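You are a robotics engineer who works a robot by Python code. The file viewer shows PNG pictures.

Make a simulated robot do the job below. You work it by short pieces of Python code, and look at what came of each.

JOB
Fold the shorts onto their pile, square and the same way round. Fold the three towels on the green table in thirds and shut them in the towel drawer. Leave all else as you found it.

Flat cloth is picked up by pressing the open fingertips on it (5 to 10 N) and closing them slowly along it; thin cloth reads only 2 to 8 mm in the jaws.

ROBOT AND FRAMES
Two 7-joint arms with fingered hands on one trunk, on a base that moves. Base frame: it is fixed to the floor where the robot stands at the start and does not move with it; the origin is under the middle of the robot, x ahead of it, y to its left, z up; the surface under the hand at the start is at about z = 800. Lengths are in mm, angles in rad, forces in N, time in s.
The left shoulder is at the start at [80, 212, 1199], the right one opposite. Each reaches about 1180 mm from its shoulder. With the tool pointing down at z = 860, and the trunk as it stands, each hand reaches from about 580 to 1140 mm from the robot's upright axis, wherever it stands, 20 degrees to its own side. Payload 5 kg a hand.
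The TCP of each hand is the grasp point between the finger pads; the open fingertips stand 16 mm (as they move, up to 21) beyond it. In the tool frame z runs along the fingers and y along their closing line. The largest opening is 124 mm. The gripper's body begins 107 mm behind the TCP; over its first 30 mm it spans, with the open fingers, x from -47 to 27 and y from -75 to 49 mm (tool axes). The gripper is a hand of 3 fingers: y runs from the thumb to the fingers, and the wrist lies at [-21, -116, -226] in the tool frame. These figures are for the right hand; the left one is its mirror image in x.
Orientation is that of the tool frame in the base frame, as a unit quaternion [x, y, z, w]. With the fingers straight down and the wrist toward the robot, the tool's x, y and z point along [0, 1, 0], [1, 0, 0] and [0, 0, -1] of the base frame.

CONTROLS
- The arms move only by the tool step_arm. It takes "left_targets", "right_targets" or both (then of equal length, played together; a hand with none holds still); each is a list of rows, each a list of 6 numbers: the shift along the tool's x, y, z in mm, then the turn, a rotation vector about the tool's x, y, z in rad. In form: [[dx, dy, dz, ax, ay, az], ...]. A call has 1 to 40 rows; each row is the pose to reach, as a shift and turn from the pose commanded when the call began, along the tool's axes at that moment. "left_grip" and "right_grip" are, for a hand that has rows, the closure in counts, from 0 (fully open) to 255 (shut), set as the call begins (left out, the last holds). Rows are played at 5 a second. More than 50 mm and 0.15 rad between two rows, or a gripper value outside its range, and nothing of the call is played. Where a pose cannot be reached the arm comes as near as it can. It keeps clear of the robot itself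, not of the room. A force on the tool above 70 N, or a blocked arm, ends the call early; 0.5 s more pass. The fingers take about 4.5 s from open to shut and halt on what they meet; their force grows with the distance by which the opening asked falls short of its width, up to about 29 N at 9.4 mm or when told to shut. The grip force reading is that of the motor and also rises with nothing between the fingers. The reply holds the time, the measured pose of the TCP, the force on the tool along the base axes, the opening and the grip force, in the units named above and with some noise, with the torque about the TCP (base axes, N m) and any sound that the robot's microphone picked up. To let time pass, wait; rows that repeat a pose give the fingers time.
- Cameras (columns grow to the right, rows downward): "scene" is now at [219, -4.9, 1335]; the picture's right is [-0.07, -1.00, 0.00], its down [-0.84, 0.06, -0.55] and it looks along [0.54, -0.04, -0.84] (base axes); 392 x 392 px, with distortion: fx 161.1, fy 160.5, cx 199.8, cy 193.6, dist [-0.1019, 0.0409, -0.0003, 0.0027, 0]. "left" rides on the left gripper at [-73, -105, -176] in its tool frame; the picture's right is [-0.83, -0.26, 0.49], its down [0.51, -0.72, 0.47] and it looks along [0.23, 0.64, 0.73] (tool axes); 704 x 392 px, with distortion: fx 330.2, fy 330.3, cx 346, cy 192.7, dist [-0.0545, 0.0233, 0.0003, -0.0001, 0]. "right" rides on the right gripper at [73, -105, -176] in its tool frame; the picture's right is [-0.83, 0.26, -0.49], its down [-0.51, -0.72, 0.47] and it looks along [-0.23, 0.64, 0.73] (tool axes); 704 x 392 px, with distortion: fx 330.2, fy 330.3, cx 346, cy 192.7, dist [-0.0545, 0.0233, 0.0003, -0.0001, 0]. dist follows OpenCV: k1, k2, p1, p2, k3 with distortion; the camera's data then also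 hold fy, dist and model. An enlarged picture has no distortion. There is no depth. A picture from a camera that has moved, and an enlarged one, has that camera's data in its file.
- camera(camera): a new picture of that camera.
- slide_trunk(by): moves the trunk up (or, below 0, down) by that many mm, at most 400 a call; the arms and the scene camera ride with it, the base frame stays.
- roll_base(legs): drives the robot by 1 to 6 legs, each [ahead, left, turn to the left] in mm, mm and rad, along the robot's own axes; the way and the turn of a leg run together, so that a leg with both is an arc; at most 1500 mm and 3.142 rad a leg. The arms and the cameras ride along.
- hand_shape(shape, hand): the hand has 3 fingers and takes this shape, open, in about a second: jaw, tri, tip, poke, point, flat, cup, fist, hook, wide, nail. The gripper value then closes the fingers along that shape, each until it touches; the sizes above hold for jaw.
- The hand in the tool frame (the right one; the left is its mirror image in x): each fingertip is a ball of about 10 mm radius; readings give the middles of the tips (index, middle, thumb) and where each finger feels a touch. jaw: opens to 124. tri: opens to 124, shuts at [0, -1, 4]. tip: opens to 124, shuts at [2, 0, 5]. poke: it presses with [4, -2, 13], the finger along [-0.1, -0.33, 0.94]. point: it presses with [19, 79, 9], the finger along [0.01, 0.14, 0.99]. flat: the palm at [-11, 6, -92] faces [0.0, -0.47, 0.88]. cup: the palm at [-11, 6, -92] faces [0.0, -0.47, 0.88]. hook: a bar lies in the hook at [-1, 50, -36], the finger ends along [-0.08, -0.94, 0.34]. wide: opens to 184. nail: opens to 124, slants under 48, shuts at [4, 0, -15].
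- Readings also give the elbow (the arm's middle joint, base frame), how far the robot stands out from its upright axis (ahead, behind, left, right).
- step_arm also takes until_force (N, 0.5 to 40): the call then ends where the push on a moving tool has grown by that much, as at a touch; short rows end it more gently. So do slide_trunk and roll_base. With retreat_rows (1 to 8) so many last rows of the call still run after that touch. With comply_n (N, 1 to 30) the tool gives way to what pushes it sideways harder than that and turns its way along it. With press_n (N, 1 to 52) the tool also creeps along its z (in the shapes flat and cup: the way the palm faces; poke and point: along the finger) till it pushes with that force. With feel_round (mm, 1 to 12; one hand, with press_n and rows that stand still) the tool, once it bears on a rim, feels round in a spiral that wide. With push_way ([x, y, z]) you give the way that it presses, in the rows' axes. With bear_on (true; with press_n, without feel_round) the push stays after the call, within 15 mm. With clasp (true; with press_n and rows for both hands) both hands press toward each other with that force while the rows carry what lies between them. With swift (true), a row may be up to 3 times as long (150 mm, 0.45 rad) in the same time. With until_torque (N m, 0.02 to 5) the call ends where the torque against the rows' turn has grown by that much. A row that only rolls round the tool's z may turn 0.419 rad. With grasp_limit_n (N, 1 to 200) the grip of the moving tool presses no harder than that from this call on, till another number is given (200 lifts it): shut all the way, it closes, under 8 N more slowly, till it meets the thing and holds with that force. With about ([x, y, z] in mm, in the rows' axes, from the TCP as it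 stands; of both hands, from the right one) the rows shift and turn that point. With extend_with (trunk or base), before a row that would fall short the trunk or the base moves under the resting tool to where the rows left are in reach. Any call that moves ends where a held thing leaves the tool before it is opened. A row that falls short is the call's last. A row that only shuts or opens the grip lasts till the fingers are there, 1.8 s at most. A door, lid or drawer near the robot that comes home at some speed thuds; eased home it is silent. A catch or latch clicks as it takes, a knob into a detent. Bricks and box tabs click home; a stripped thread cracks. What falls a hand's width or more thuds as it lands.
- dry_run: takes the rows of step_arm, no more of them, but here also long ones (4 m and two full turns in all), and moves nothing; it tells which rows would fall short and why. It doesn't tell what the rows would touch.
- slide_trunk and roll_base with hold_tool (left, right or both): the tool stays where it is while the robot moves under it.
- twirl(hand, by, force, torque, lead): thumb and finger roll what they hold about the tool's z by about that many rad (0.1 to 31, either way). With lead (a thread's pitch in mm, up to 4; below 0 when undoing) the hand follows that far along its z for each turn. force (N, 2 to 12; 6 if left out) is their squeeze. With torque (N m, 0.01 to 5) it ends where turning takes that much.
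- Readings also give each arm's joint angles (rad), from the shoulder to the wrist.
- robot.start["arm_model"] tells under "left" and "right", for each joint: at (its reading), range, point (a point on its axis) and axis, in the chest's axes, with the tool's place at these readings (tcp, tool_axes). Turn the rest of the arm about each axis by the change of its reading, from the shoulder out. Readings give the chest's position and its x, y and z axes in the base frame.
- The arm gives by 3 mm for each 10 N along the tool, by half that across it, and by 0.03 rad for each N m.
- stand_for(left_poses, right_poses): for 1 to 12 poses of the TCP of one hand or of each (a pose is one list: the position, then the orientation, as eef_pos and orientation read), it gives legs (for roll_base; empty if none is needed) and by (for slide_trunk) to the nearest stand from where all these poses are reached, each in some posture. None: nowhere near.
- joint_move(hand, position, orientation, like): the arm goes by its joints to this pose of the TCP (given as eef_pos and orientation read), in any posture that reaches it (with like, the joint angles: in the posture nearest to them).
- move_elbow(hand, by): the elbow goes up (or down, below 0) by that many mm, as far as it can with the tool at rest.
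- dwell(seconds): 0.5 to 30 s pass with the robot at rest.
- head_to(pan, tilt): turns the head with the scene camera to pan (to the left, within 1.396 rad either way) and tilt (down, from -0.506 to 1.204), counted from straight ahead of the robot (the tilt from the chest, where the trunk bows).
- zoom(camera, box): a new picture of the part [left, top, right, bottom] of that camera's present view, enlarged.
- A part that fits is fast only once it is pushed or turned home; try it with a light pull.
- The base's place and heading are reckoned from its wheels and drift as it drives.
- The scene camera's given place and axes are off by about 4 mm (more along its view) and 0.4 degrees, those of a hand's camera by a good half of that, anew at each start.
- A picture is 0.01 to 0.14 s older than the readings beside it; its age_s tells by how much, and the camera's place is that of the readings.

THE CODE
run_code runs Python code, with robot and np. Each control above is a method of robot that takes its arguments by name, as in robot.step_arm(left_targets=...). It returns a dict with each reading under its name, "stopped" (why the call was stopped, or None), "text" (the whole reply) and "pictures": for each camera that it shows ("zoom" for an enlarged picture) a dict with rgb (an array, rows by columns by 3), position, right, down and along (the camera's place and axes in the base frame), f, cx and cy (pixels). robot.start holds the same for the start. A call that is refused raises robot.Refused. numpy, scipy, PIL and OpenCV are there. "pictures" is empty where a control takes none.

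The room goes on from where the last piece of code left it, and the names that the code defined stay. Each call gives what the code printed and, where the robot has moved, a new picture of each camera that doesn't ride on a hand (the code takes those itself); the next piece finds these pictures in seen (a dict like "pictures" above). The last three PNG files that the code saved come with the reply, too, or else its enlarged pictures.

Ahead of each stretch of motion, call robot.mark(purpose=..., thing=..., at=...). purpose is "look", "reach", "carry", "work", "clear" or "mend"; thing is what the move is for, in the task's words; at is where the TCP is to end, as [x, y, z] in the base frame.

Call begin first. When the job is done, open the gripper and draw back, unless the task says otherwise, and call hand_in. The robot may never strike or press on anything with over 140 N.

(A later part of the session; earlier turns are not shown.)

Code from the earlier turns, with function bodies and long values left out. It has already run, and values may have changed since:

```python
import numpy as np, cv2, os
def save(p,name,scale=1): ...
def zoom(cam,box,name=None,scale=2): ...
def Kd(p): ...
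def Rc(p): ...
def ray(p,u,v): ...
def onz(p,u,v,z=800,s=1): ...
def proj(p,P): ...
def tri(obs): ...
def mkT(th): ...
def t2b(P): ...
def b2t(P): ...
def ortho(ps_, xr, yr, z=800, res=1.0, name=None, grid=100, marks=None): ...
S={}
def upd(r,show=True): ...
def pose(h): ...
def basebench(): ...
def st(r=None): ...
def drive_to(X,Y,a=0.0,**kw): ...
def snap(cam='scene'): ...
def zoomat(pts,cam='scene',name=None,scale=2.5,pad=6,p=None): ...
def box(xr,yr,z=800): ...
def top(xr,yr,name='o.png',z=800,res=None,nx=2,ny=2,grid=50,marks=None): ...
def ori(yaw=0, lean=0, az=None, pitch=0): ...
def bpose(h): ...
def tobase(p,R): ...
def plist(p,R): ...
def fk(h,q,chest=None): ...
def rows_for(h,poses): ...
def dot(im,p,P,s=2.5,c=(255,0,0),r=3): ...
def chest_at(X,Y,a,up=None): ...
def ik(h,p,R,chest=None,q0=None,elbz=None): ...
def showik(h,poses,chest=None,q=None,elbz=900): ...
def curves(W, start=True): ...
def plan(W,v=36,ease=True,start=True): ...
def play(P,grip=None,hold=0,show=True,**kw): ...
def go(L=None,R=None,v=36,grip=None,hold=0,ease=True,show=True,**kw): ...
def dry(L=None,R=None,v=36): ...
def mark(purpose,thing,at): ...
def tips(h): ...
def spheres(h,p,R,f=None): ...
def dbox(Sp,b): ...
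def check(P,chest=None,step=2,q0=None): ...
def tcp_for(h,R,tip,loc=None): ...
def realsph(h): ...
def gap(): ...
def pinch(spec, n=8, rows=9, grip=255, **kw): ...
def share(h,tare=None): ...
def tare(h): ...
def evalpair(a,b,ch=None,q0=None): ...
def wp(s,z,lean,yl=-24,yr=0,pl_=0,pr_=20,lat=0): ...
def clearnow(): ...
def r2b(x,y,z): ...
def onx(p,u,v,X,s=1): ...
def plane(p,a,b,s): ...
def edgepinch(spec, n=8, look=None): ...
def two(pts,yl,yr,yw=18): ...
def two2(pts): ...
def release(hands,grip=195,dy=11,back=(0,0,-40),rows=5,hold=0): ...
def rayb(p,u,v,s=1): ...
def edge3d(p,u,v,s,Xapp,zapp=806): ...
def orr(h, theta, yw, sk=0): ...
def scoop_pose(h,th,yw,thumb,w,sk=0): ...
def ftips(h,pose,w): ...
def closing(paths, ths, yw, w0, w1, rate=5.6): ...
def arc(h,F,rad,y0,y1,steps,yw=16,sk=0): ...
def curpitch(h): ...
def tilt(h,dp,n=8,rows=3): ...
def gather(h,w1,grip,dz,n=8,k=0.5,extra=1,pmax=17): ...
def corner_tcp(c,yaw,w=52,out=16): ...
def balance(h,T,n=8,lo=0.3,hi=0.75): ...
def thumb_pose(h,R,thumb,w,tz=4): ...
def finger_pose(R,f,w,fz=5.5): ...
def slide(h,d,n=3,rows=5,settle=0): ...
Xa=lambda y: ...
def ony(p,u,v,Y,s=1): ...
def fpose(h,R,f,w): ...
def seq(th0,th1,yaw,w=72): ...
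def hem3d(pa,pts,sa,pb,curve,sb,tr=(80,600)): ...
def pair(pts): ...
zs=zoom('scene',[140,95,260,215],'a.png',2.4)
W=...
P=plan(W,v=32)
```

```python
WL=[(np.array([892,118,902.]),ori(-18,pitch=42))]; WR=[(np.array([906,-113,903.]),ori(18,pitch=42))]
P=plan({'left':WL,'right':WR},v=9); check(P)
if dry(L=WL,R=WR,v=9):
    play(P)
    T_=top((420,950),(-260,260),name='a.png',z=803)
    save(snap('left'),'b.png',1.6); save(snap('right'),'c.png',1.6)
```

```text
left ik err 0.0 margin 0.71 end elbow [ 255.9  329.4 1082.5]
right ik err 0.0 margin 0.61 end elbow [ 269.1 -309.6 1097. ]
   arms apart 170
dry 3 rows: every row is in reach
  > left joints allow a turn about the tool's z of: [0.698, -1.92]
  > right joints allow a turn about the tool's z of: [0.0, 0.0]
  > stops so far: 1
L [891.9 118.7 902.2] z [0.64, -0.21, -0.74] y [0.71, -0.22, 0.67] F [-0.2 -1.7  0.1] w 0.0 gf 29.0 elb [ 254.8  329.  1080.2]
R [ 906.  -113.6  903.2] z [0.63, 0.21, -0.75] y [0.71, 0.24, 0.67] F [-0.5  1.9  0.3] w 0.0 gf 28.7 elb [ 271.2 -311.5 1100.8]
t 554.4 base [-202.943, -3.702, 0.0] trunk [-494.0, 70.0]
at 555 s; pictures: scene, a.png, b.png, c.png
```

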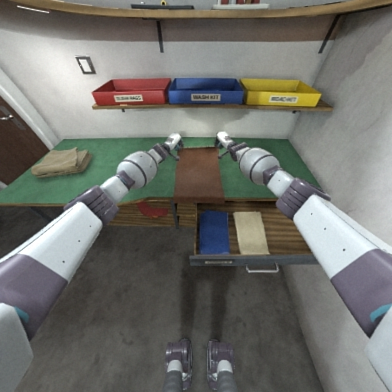

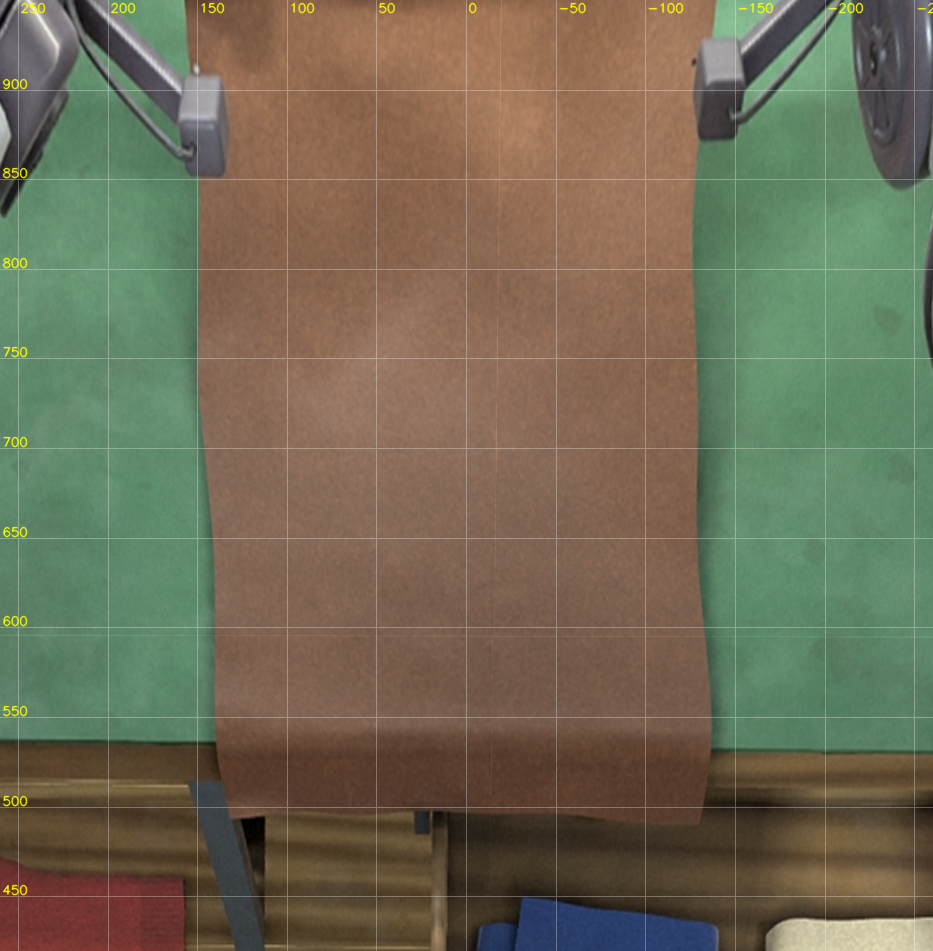

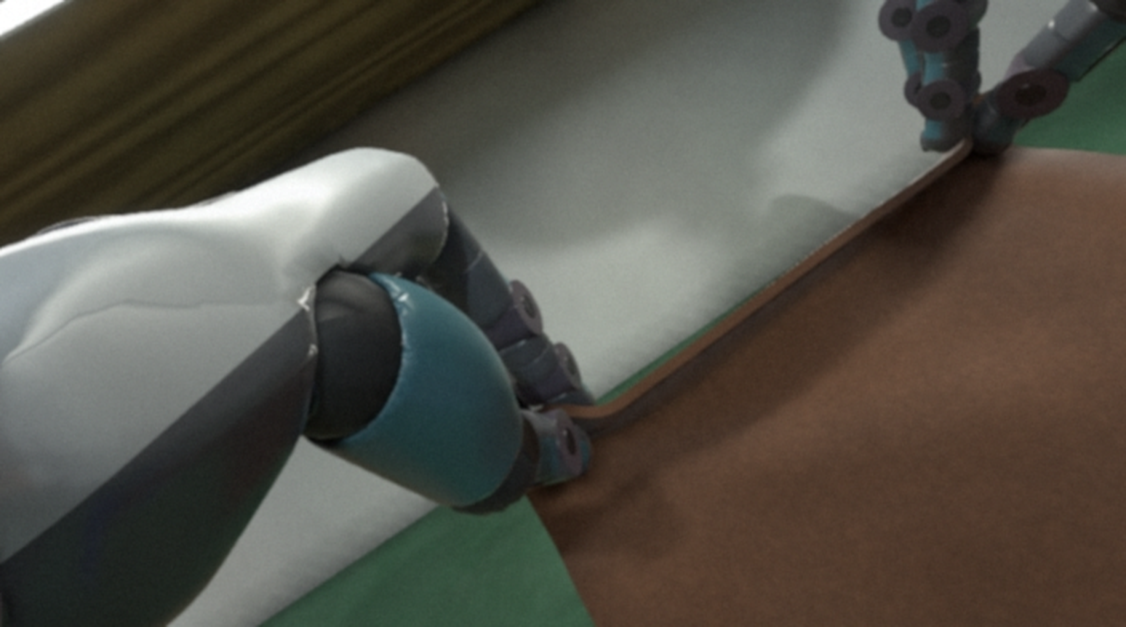

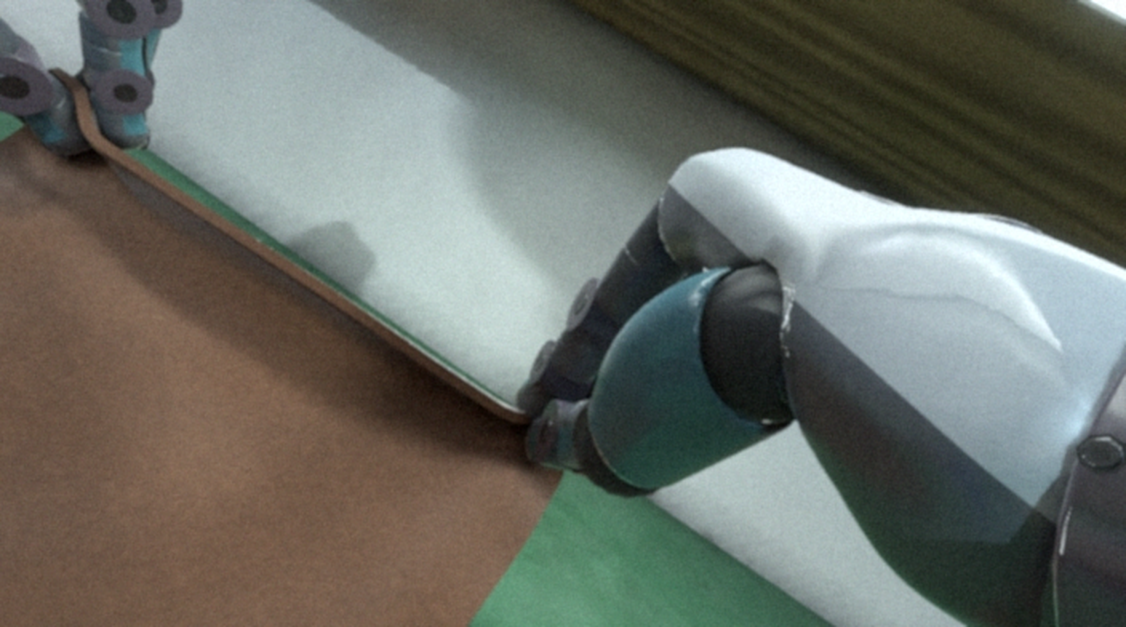

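```python
pL,_=bpose('left'); pR,_=bpose('right')
za=zoomat([pL+[-40,-50,0],pL+[40,50,0]],'scene','a.png',2.2); zb=zoomat([pR+[-40,-50,0],pR+[40,50,0]],'scene','b.png',2.2)
zc=zoom('right',[0,20,160,130],'c.png',1.4)
print(tips('left'),tips('right'))
```

```text
[[896.4 107.8 901.5]
 [899.4 131.9 900. ]
 [887.  120.7 892.4]] [[ 909.8 -104.   902.3]
 [ 917.7 -125.5  902.5]
 [ 903.7 -117.6  894. ]]
at 555 s; pictures: a.png, b.png, c.png
```

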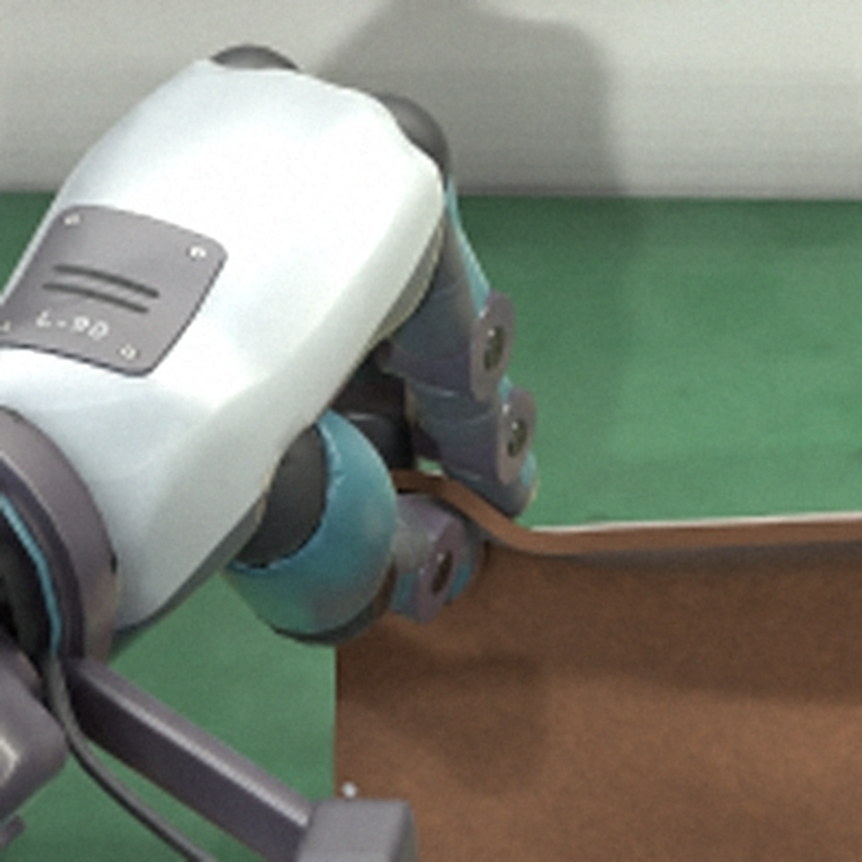

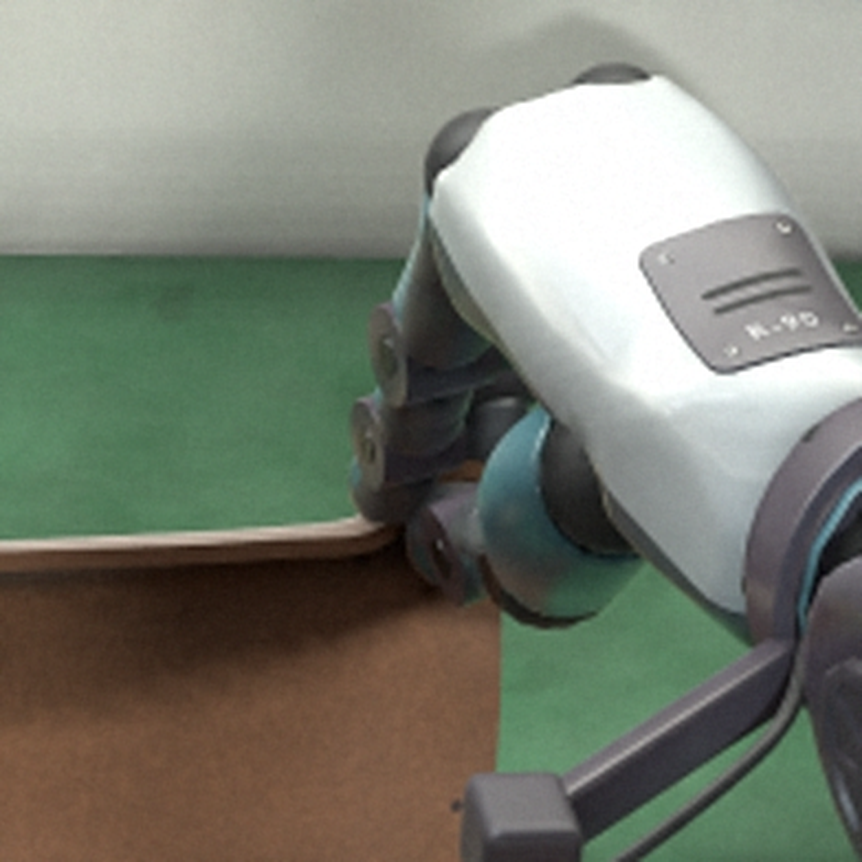

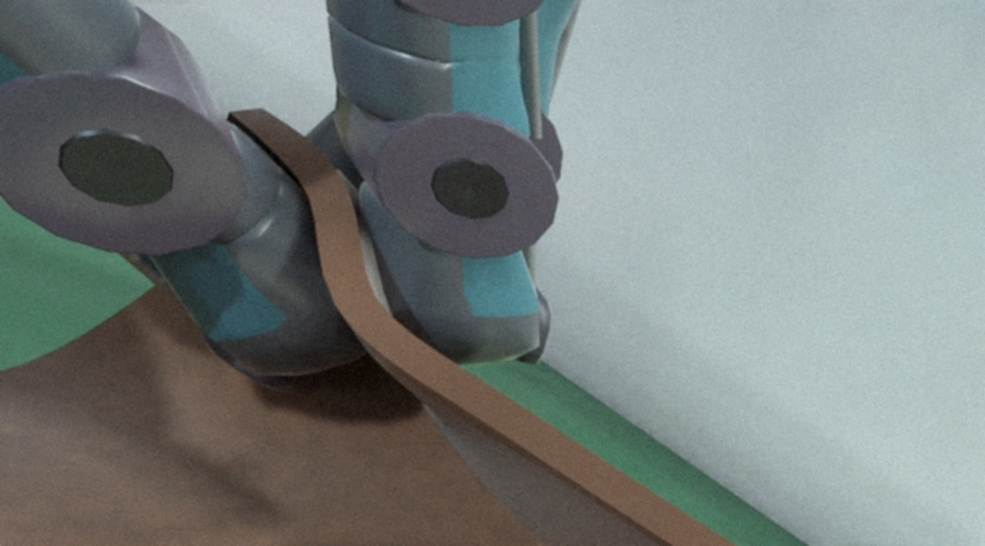

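```python
print('left edge',np.round(onx(za,337,650,890,2.2)),np.round(onx(za,337,800,860,2.2)))
print('right edge',np.round(onx(zb,500,625,905,2.2)),np.round(onx(zb,497,765,875,2.2)))
print('hem near left',np.round(onx(za,560,540,890,2.2)),'near right',np.round(onx(zb,330,540,902,2.2)))
pr=snap('right'); pl=snap('left'); sc=snap()
print('corner L',np.round(ony(zc,245,113,140,1.4)))
```

```text
left edge [890. 146. 854.] [860. 145. 837.]
right edge [ 905. -131.  859.] [ 875. -130.  843.]
hem near left [890.  96. 881.] near right [902. -91. 883.]
corner L [885. 140. 909.]
at 555 s; pictures: none, as the robot has not moved
```

```python
def lr(pts):
    return {'left':[(np.array([xl,yl,z],float),ori(-18,pitch=p)) for xl,xr,yl,yr,z,p in pts],'right':[(np.array([xr,yr,z],float),ori(18,pitch=p)) for xl,xr,yl,yr,z,p in pts]}
W1=lr([(901,911,118,-112,903,42)])
W2=lr([(855,860,118,-111,897,42),(795,795,118,-111,888,43),(738,735,117,-112,868,44),(698,693,116,-113,848,44),(672,666,116,-114,838,44)])
P1=plan(W1,v=6); P2=plan({h:W1[h]+W2[h] for h in W1},v=26)
check(P2)
if dry(L=W1['left']+W2['left'],R=W1['right']+W2['right']):
    mark('work','brown towel',[669,0,838])
    play(P1,show=False); play(plan(W2,v=26))
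    print(clearnow())
    T_=top((440,900),(-240,240),name='a.png',z=808)
    save(snap('left'),'b.png',1.6); save(snap('right'),'c.png',1.6)
```

```text
left ik err 0.0 margin 0.66 end elbow [ 56.3 412.8 923.9]
right ik err 0.0 margin 0.57 end elbow [  31.2 -365.2  888.8]
   ('left', 'table') (11, 'row', 11, 'sph', 11)
   ('right', 'table') (11, 'row', 11, 'sph', 11)
   ('right', 'drawerfront') (53, 'row', 11, 'sph', 18)
   arms apart 167
dry 9 rows: every row is in reach
  > left joints allow a turn about the tool's z of: [5.236, -3.665]
  > right joints allow a turn about the tool's z of: [3.665, -5.236]
  > stops so far: 1
L [672.4 115.9 838.1] z [0.66, -0.22, -0.72] y [0.68, -0.22, 0.7] F [ 0.2 -0.3  1.1] w 0.0 gf 28.9 elb [ 54.8 409.2 922.2]
R [ 666.1 -112.7  838.3] z [0.66, 0.21, -0.72] y [0.68, 0.22, 0.7] F [0.1 0.9 0.1] w 0.0 gf 28.7 elb [  25.3 -344.7  879.9]
t 558.4 base [-202.901, -3.611, 0.002] trunk [-494.0, 70.0]
{'l-table': (11, 11), 'l-drawerL': (123, 15), 'r-table': (11, 11), 'r-drawerfront': (49, 18), 'r-handle': (108, 18), 'r-drawerfloor': (126, 18), 'r-drawerfront2': (60, 18)}
at 559 s; pictures: scene, a.png, b.png, c.png
```

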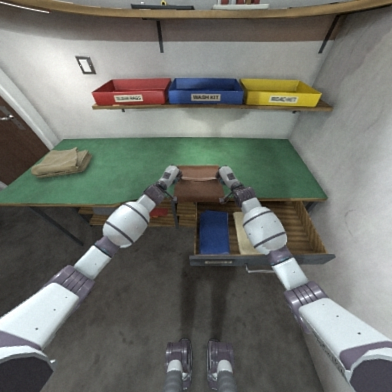

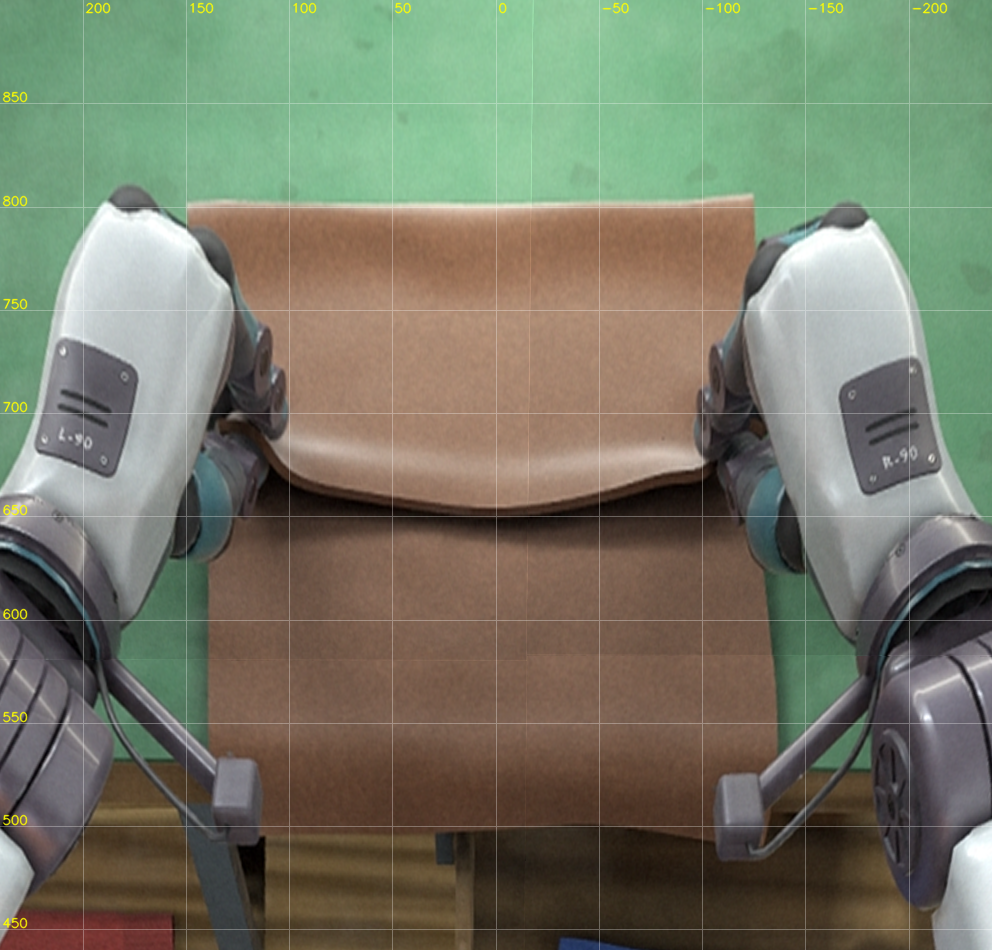

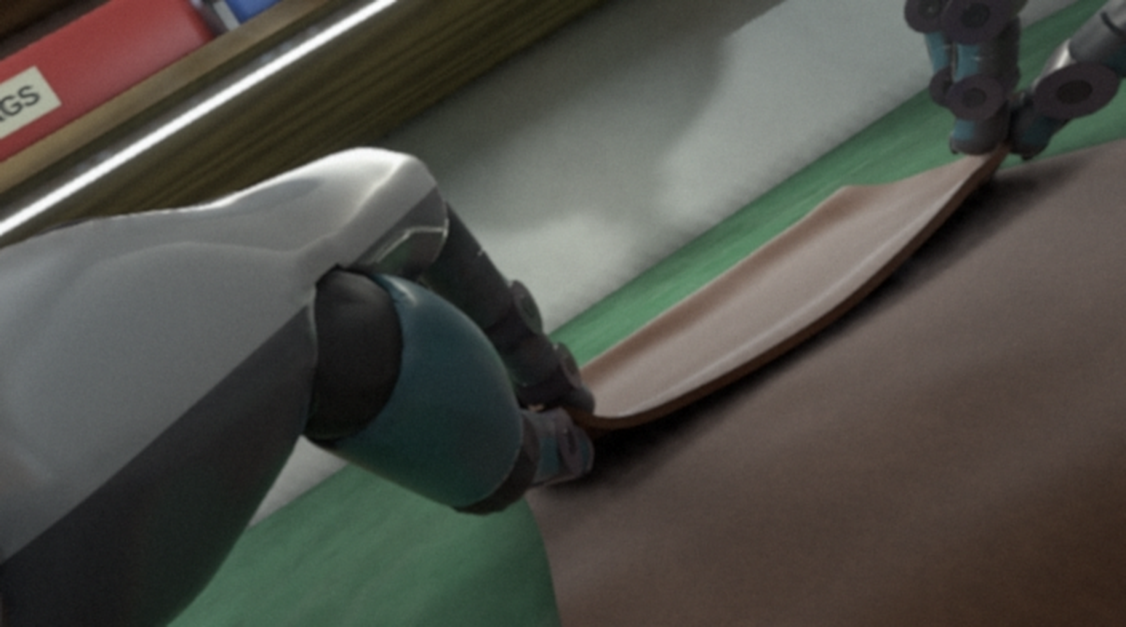

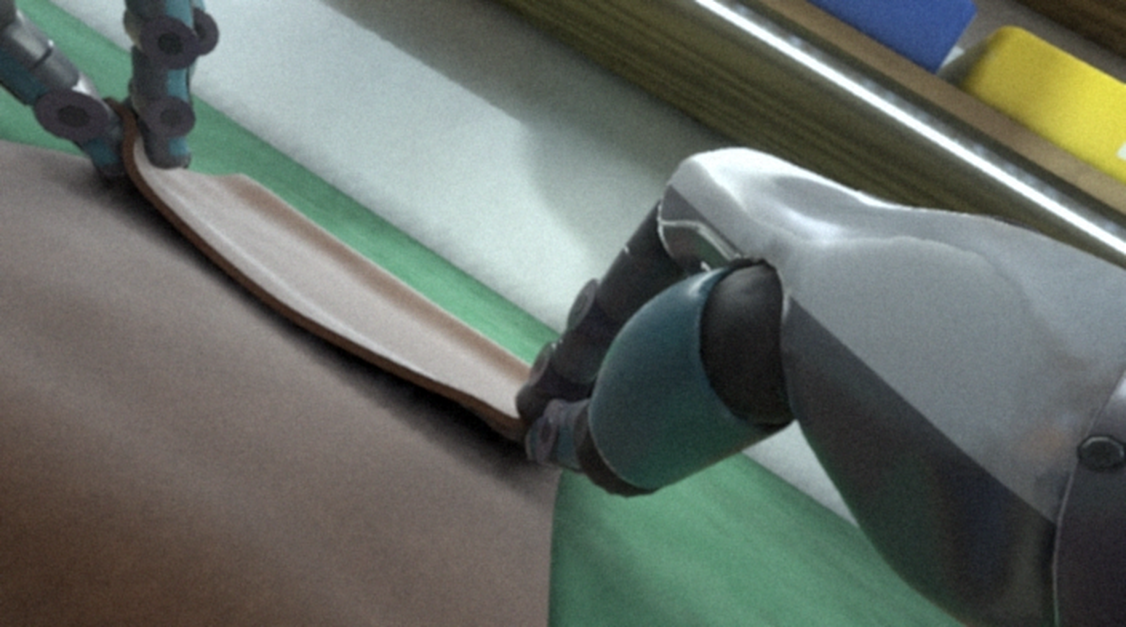

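```python
yw=16
mark('clear','brown towel',[515,0,872])
release(['left','right'],grip=200,dy=9,rows=4)
pL,RL_=bpose('left'); pR,RR_=bpose('right'); print(pL,pR,S['left_gripper_width'],S['right_gripper_width'])
WL=[(pL+[-18,1,3],RL_),(np.array([630,117,858.]),ori(-17,pitch=45)),(np.array([575,116,869.]),orr('left',47,16)),(np.array([515,114,872.]),orr('left',48,16))]
WR=[(pR+[-18,-1,3],RR_),(np.array([626,-116,858.]),ori(17,pitch=45)),(np.array([575,-118,869.]),orr('right',47,16)),(np.array([515,-118,872.]),orr('right',48,16))]
P=plan({'left':WL,'right':WR},v=24); check(P)
play(P,grip=155); print(clearnow())
T_=top((440,900),(-240,240),name='a.png',z=808)
save(snap('left'),'b.png',1.6); save(snap('right'),'c.png',1.6)
```

```text
[678.1 113.5 843.8] [ 671.8 -110.3  844.8] 29.1 29.8
left ik err 0.0 margin 0.56 end elbow [-117.8  377.2  857.8]
right ik err 0.0 margin 0.56 end elbow [-141.7 -295.4  833.4]
   ('left', 'table') (19, 'row', 0, 'sph', 11)
   ('right', 'table') (20, 'row', 0, 'sph', 11)
   ('right', 'drawerfront') (29, 'row', 4, 'sph', 18)
   ('right', 'drawerfront2') (49, 'row', 4, 'sph', 18)
   arms apart 145
  > left joints allow a turn about the tool's z of: [5.061, -3.142]
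  > right joints allow a turn about the tool's z of: [3.142, -2.443]
  > stops so far: 1
L [515.1 114.6 872. ] z [0.71, -0.28, -0.64] y [0.67, 0.0, 0.74] F [-0.2 -0.2  0.1] w 47.1 gf 0.0 elb [-116.4  380.7  858.9]
R [ 516.  -118.7  871.7] z [0.71, 0.28, -0.65] y [0.67, 0.0, 0.74] F [-0.2  0.5  0.7] w 48.7 gf 0.1 elb [-139.  -302.6  835.1]
t 562.1 base [-202.901, -3.611, 0.002] trunk [-494.0, 70.0]
{'l-table': (63, 11), 'l-drawerL': (114, 11), 'r-table': (62, 11), 'r-drawerfront': (53, 18), 'r-handle': (88, 18), 'r-drawerfront2': (79, 18)}
at 562 s; pictures: scene, a.png, b.png, c.png
```

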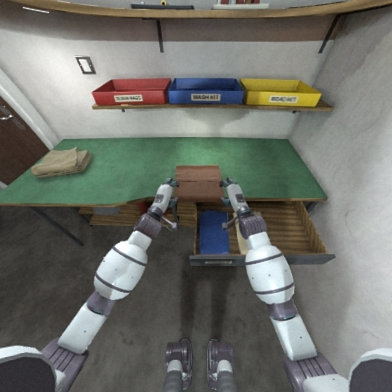

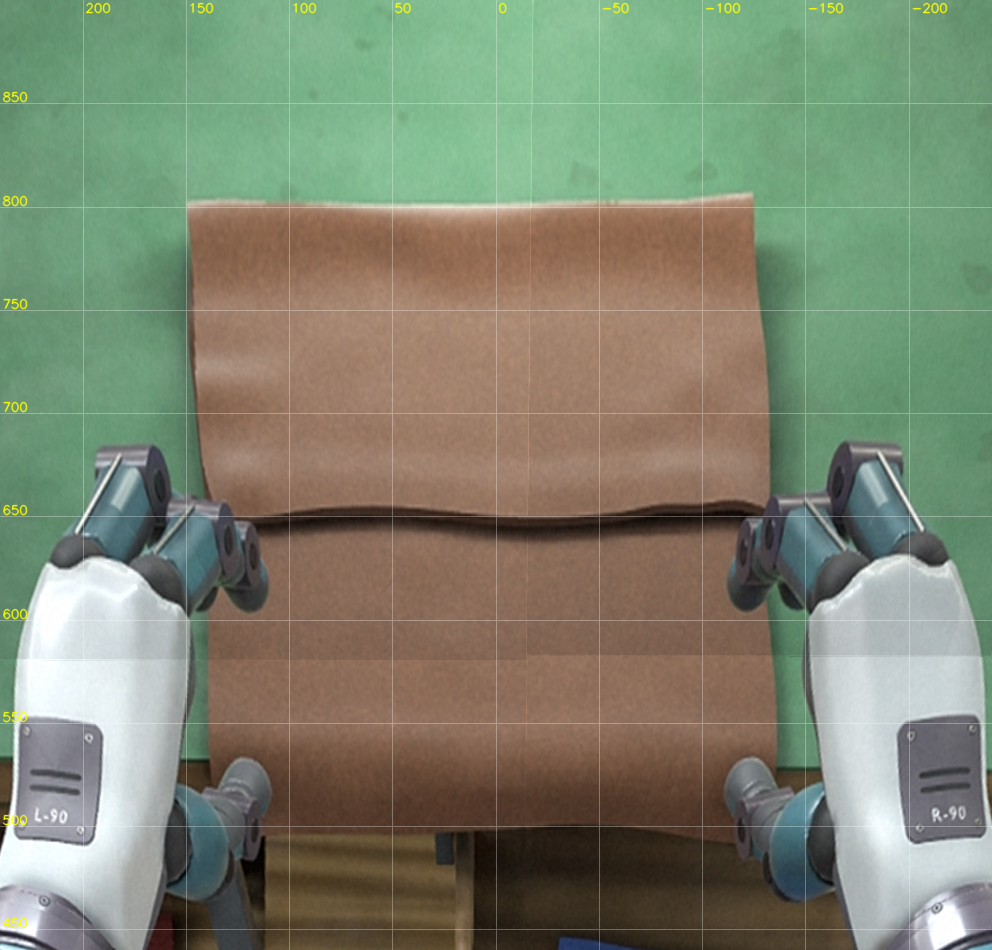

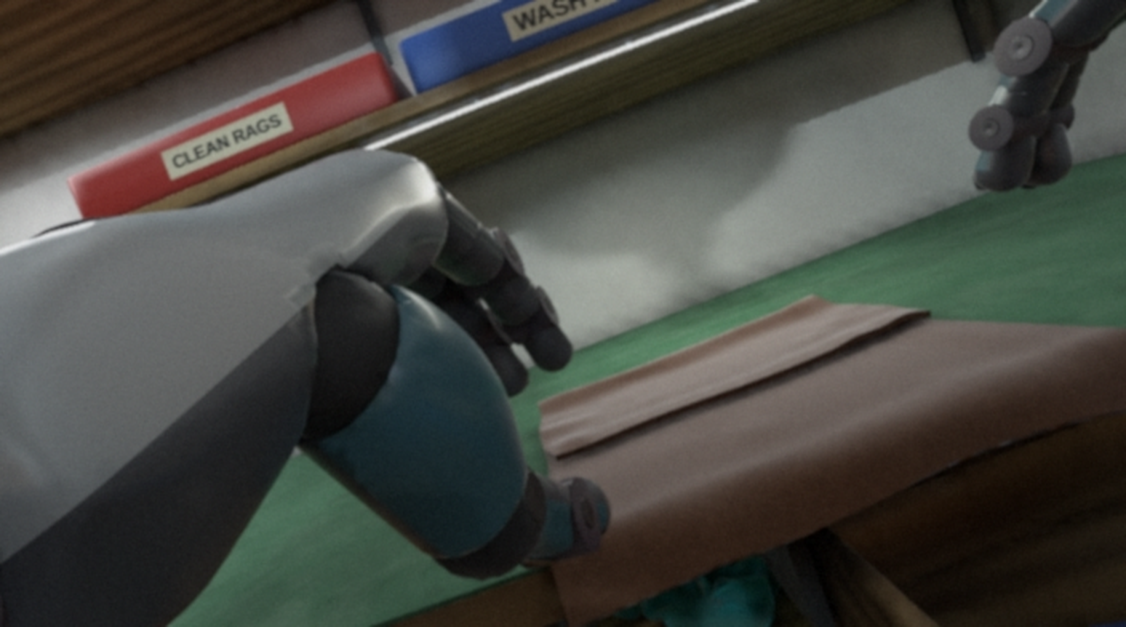

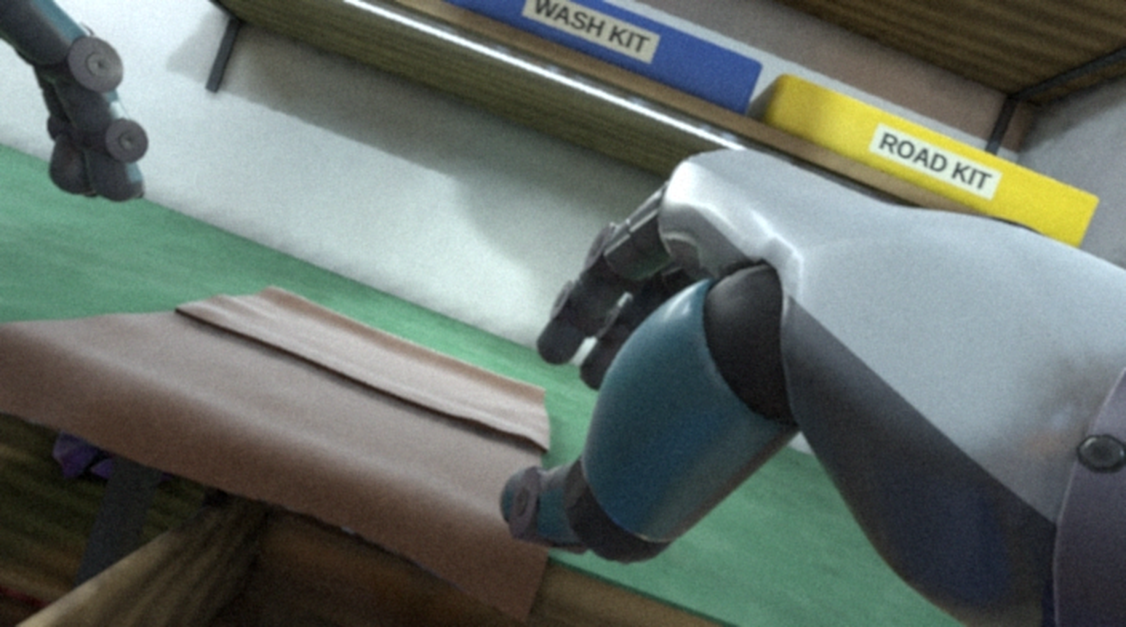

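```python
pl=snap('left'); pr=snap('right')
oc=b2t(snap()['position'])
Xa=lambda y: np.interp(y,[-135,-100,-50,0,60,110,140],[491,494,500,498,495.5,496,496])
for nm,p_,pts in (('R',pr,[(527,622),(450,580),(350,530),(250,497)]),('L',pl,[(600,622),(650,600),(750,555)])):
    for u,v in pts: print(nm,edge3d(p_,u,v,1.6,Xa,808))
print('side edges at table edge',b2t(onz(pr,550,548,808,1.6)),b2t(onz(pl,552,568,808,1.6)))
print('flap corners',b2t(onz(pr,549,447,814,1.6)),b2t(onz(pl,556,455,814,1.6)))
```

```text
R (array([ 500.2, -134.8,  796.5]), array([ 491.2, -132.5,  808. ]))
R (array([ 498.1, -101.1,  802.8]), array([ 494. , -100.3,  808. ]))
R (array([501.3, -58.2, 805.3]), array([499.1, -57.9, 808. ]))
R (array([504.1, -16.2, 801.3]), array([498.7, -16. , 808. ]))
L (array([514.7, 125.7, 784.3]), array([496. , 121.2, 808. ]))
L (array([512. , 102.9, 787.7]), array([496. ,  99.7, 808. ]))
L (array([506.1,  59.5, 794.7]), array([495.6,  58.2, 808. ]))
side edges at table edge [ 540.8 -139.4  808. ] [524.8 138.1 808. ]
flap corners [ 670.5 -134.8  814. ] [656.8 134.3 814. ]
at 562 s; pictures: none, as the robot has not moved
```

```python
yw=16
WL=[scoop_pose('left',49,16,(492,115,812),54),scoop_pose('left',50,16,(496,115,776),60),scoop_pose('left',50,16,(508,115,768),60),scoop_pose('left',50,16,(520,115,770),60)]
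WR=[scoop_pose('right',48,16,(484,-117,812),48),scoop_pose('right',48,16,(486,-116,783),48),scoop_pose('right',48,16,(500,-116,778),48),scoop_pose('right',48,16,(514,-116,779),48)]
P=plan({'left':WL,'right':WR},v=13); check(P,step=1)
for a,b in zip(P['left'],P['right']): print(ftips('left',a,60).tolist(),ftips('right',b,48).tolist())
print(dry(L=WL,R=WR))
```

```text
left ik err 0.0 margin 0.57 end elbow [-116.1  330.6  842.8]
right ik err 0.0 margin 0.57 end elbow [-132.2 -294.2  833.2]
   ('left', 'table') (10, 'row', 8, 'sph', 11)
   ('right', 'drawerfront') (13, 'row', 8, 'sph', 18)
   ('right', 'table') (20, 'row', 8, 'sph', 11)
   ('right', 'handle') (44, 'row', 8, 'sph', 18)
   ('right', 'drawerfront2') (39, 'row', 8, 'sph', 18)
   arms apart 146
[[543.0, 105.0, 895.0], [549.0, 129.0, 889.0], [490.0, 114.0, 834.0]] [[537.0, -108.0, 889.0], [543.0, -132.0, 883.0], [492.0, -118.0, 837.0]]
[[542.0, 106.0, 884.0], [548.0, 130.0, 879.0], [490.0, 115.0, 823.0]] [[531.0, -108.0, 877.0], [537.0, -132.0, 871.0], [487.0, -117.0, 825.0]]
[[541.0, 106.0, 873.0], [547.0, 130.0, 868.0], [490.0, 115.0, 811.0]] [[528.0, -108.0, 865.0], [534.0, -132.0, 860.0], [484.0, -117.0, 814.0]]
[[542.0, 106.0, 860.0], [548.0, 130.0, 855.0], [491.0, 115.0, 799.0]] [[529.0, -108.0, 853.0], [534.0, -131.0, 848.0], [484.0, -117.0, 802.0]]
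[[544.0, 106.0, 847.0], [550.0, 130.0, 842.0], [493.0, 115.0, 785.0]] [[529.0, -107.0, 841.0], [535.0, -131.0, 836.0], [485.0, -116.0, 790.0]]
[[547.0, 106.0, 837.0], [553.0, 130.0, 832.0], [497.0, 115.0, 774.0]] [[531.0, -107.0, 833.0], [537.0, -131.0, 828.0], [487.0, -116.0, 782.0]]
[[558.0, 106.0, 830.0], [564.0, 130.0, 825.0], [508.0, 115.0, 768.0]] [[544.0, -107.0, 830.0], [550.0, -131.0, 824.0], [500.0, -116.0, 778.0]]
[[566.0, 106.0, 831.0], [572.0, 130.0, 826.0], [516.0, 115.0, 769.0]] [[554.0, -107.0, 830.0], [560.0, -131.0, 825.0], [510.0, -116.0, 778.0]]
[[570.0, 106.0, 832.0], [576.0, 130.0, 827.0], [520.0, 115.0, 770.0]] [[558.0, -107.0, 831.0], [564.0, -131.0, 825.0], [514.0, -116.0, 779.0]]
dry 3 rows: every row is in reach
True
at 562 s; pictures: scene
```

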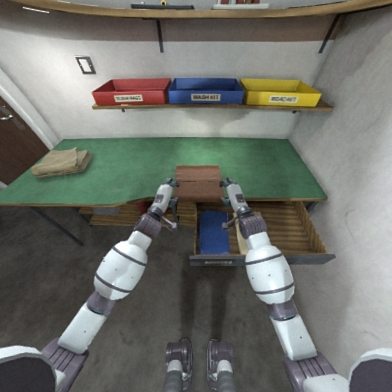

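```python
WL=[scoop_pose('left',49,16,(492,115,812),55),scoop_pose('left',50,16,(496,115,776),63),scoop_pose('left',50,16,(508,115,768),63),scoop_pose('left',50,16,(520,115,770),63)]
WR=[scoop_pose('right',48,16,(484,-117,812),48),scoop_pose('right',48,16,(486,-116,785),48),scoop_pose('right',48,16,(500,-116,780),48),scoop_pose('right',48,16,(515,-116,781),48)]
P=plan({'left':WL,'right':WR},v=13)
mark('reach','brown towel',[540,0,806]); play(P,grip={'left':124,'right':155})
print(tips('left'),tips('right'),clearnow())
T_=top((440,700),(-200,200),name='a.png',z=808,nx=1)
save(snap('left'),'b.png',1.6); save(snap('right'),'c.png',1.6)
```

```text
> left joints allow a turn about the tool's z of: [5.061, -3.491]
  > right joints allow a turn about the tool's z of: [0.698, -2.618]
  > stops so far: 1
L [543.4 115.8 804.4] z [0.73, -0.28, -0.62] y [0.64, -0.01, 0.76] F [-0.4 -0.7  0.5] w 61.4 gf 0.1 elb [-114.8  331.6  843. ]
R [ 534.3 -117.7  808.8] z [0.72, 0.27, -0.64] y [0.67, -0.0, 0.74] F [-0.2  0.6  0.4] w 48.7 gf 0.1 elb [-131.3 -294.9  832.8]
t 564.4 base [-202.901, -3.611, 0.002] trunk [-494.0, 70.0]
[[571.7 105.6 833.9]
 [576.7 128.3 829.9]
 [518.  115.5 769.5]] [[ 558.6 -107.7  832.2]
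 [ 563.8 -131.2  827.9]
 [ 511.9 -116.5  780.8]] {'l-table': (10, 11), 'l-drawerfront': (109, 15), 'l-drawerL': (79, 15), 'l-drawerfloor': (119, 11), 'l-drawerfront2': (117, 15), 'r-table': (19, 11), 'r-drawerfront': (13, 18), 'r-handle': (45, 18), 'r-drawerL': (119, 15), 'r-drawerfloor': (89, 11), 'r-drawerfront2': (40, 18)}
at 564 s; pictures: scene, a.png, b.png, c.png
```

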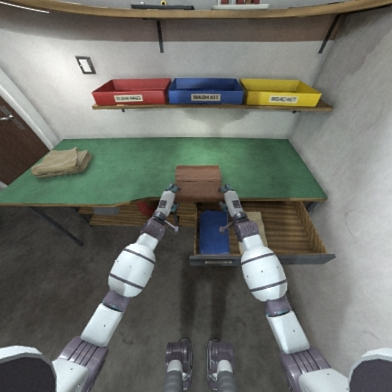

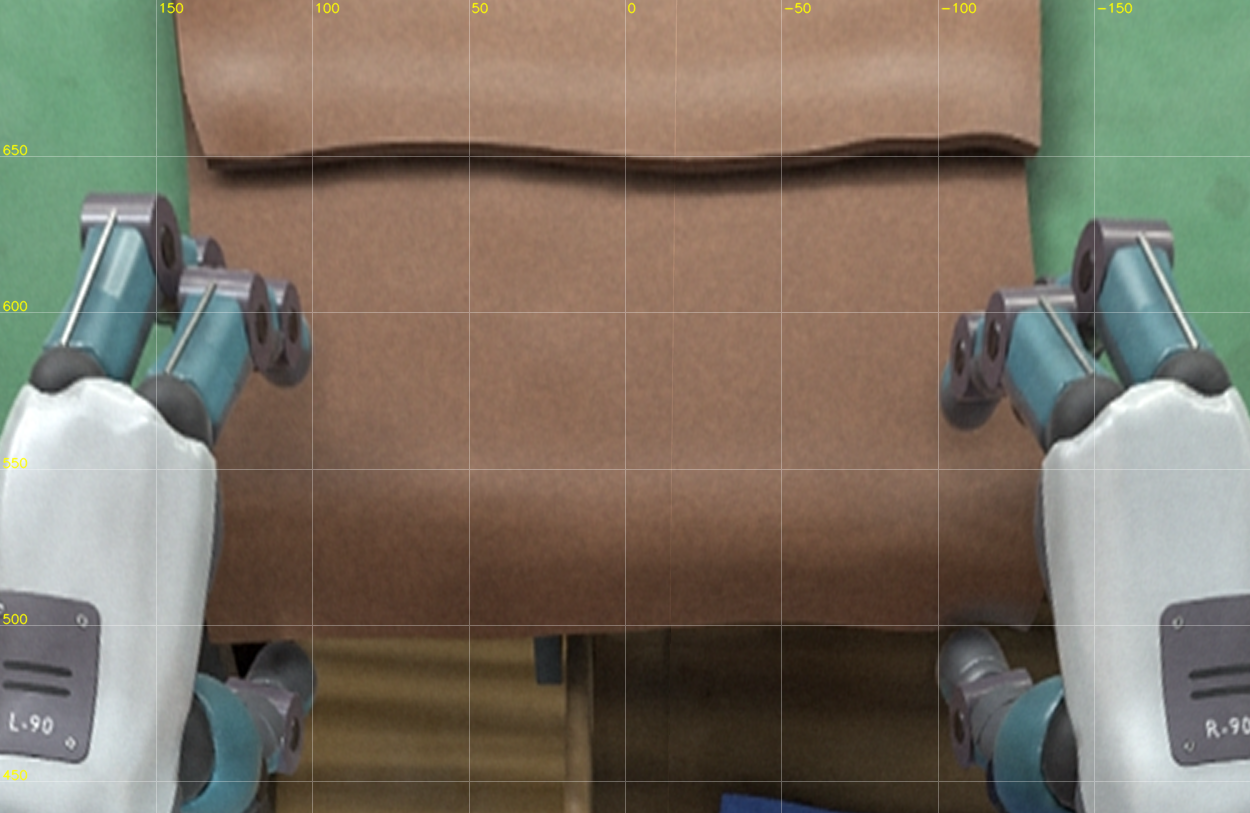

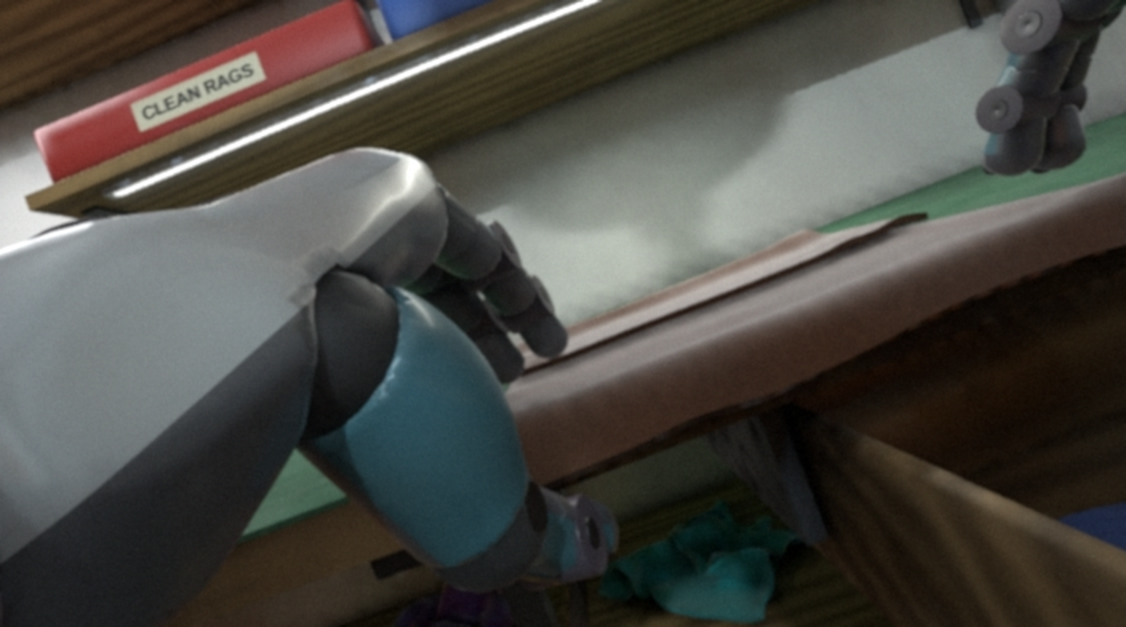

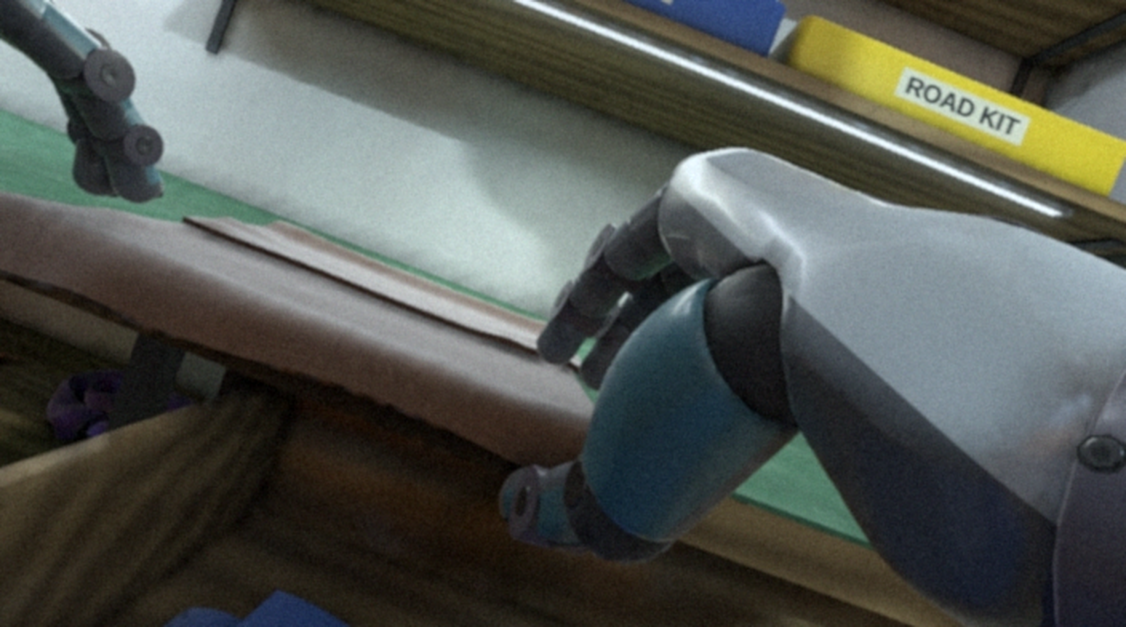

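```python
paths={'left':[(62,(520,115,770)),(48,(520,115,779)),(24,(515,115,796)),(0,(513,115,812))],'right':[(49,(517,-116,781)),(24,(515,-116,796)),(0,(514,-116,812))]}
ths={'left':50,'right':48}; w0={'left':61.4,'right':48.7}; P={}
for h,pt in paths.items():
    ws=[a for a,b in pt][::-1]; xs=np.array([b for a,b in pt],float)[::-1]; P[h]=[]
    for i in range(1,12):
        w_=max(0,w0[h]-5.6*i); P[h].append(scoop_pose(h,ths[h],16,[np.interp(w_,ws,xs[:,k]) for k in range(3)],w_))
check(P)
play(P,grip=255,hold=3)
print(tips('left'),tips('right'),clearnow())
T_=top((440,700),(-200,200),name='a.png',z=808,nx=1)
zoom('left',[250,170,490,330],'b.png',1.5); zoom('right',[214,170,454,330],'c.png',1.5);
```

```text
left ik err 0.0 margin 0.67 end elbow [-138.2  341.6  844.6]
right ik err 0.0 margin 0.59 end elbow [-146.8 -294.6  832.8]
   ('left', 'table') (12, 'row', 0, 'sph', 11)
   ('right', 'table') (19, 'row', 0, 'sph', 11)
   ('right', 'drawerfront') (14, 'row', 0, 'sph', 18)
   ('right', 'handle') (46, 'row', 0, 'sph', 18)
   ('right', 'drawerfront2') (40, 'row', 0, 'sph', 18)
   arms apart 146
  > left joints allow a turn about the tool's z of: [5.061, -3.491]
  > right joints allow a turn about the tool's z of: [0.698, -2.443]
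  > stops so far: 1
L [516.7 116.1 821.8] z [0.74, -0.27, -0.62] y [0.64, 0.0, 0.77] F [ 0.1 -0.8  1. ] w 0.0 gf 29.2 elb [-139.6  337.4  843.9]
R [ 518.4 -116.3  822.3] z [0.72, 0.28, -0.64] y [0.67, 0.0, 0.74] F [-0.1  1.2  0.7] w 0.0 gf 28.9 elb [-146.2 -293.9  833.1]
t 567.6 base [-202.901, -3.611, 0.002] trunk [-494.0, 70.0]
[[520.8 105.9 822.8]
 [523.9 129.6 819. ]
 [511.4 114.7 811.5]] [[ 521.6 -107.8  823.2]
 [ 528.1 -127.7  819.4]
 [ 512.9 -113.7  811.1]] {'l-table': (37, 11), 'l-drawerfront': (99, 15), 'l-drawerL': (86, 11), 'l-drawerfront2': (111, 15), 'r-table': (36, 11), 'r-drawerfront': (30, 18), 'r-handle': (57, 18), 'r-drawerL': (128, 15), 'r-drawerfloor': (102, 11), 'r-drawerfront2': (53, 17)}
at 568 s; pictures: scene, a.png, b.png, c.png
```

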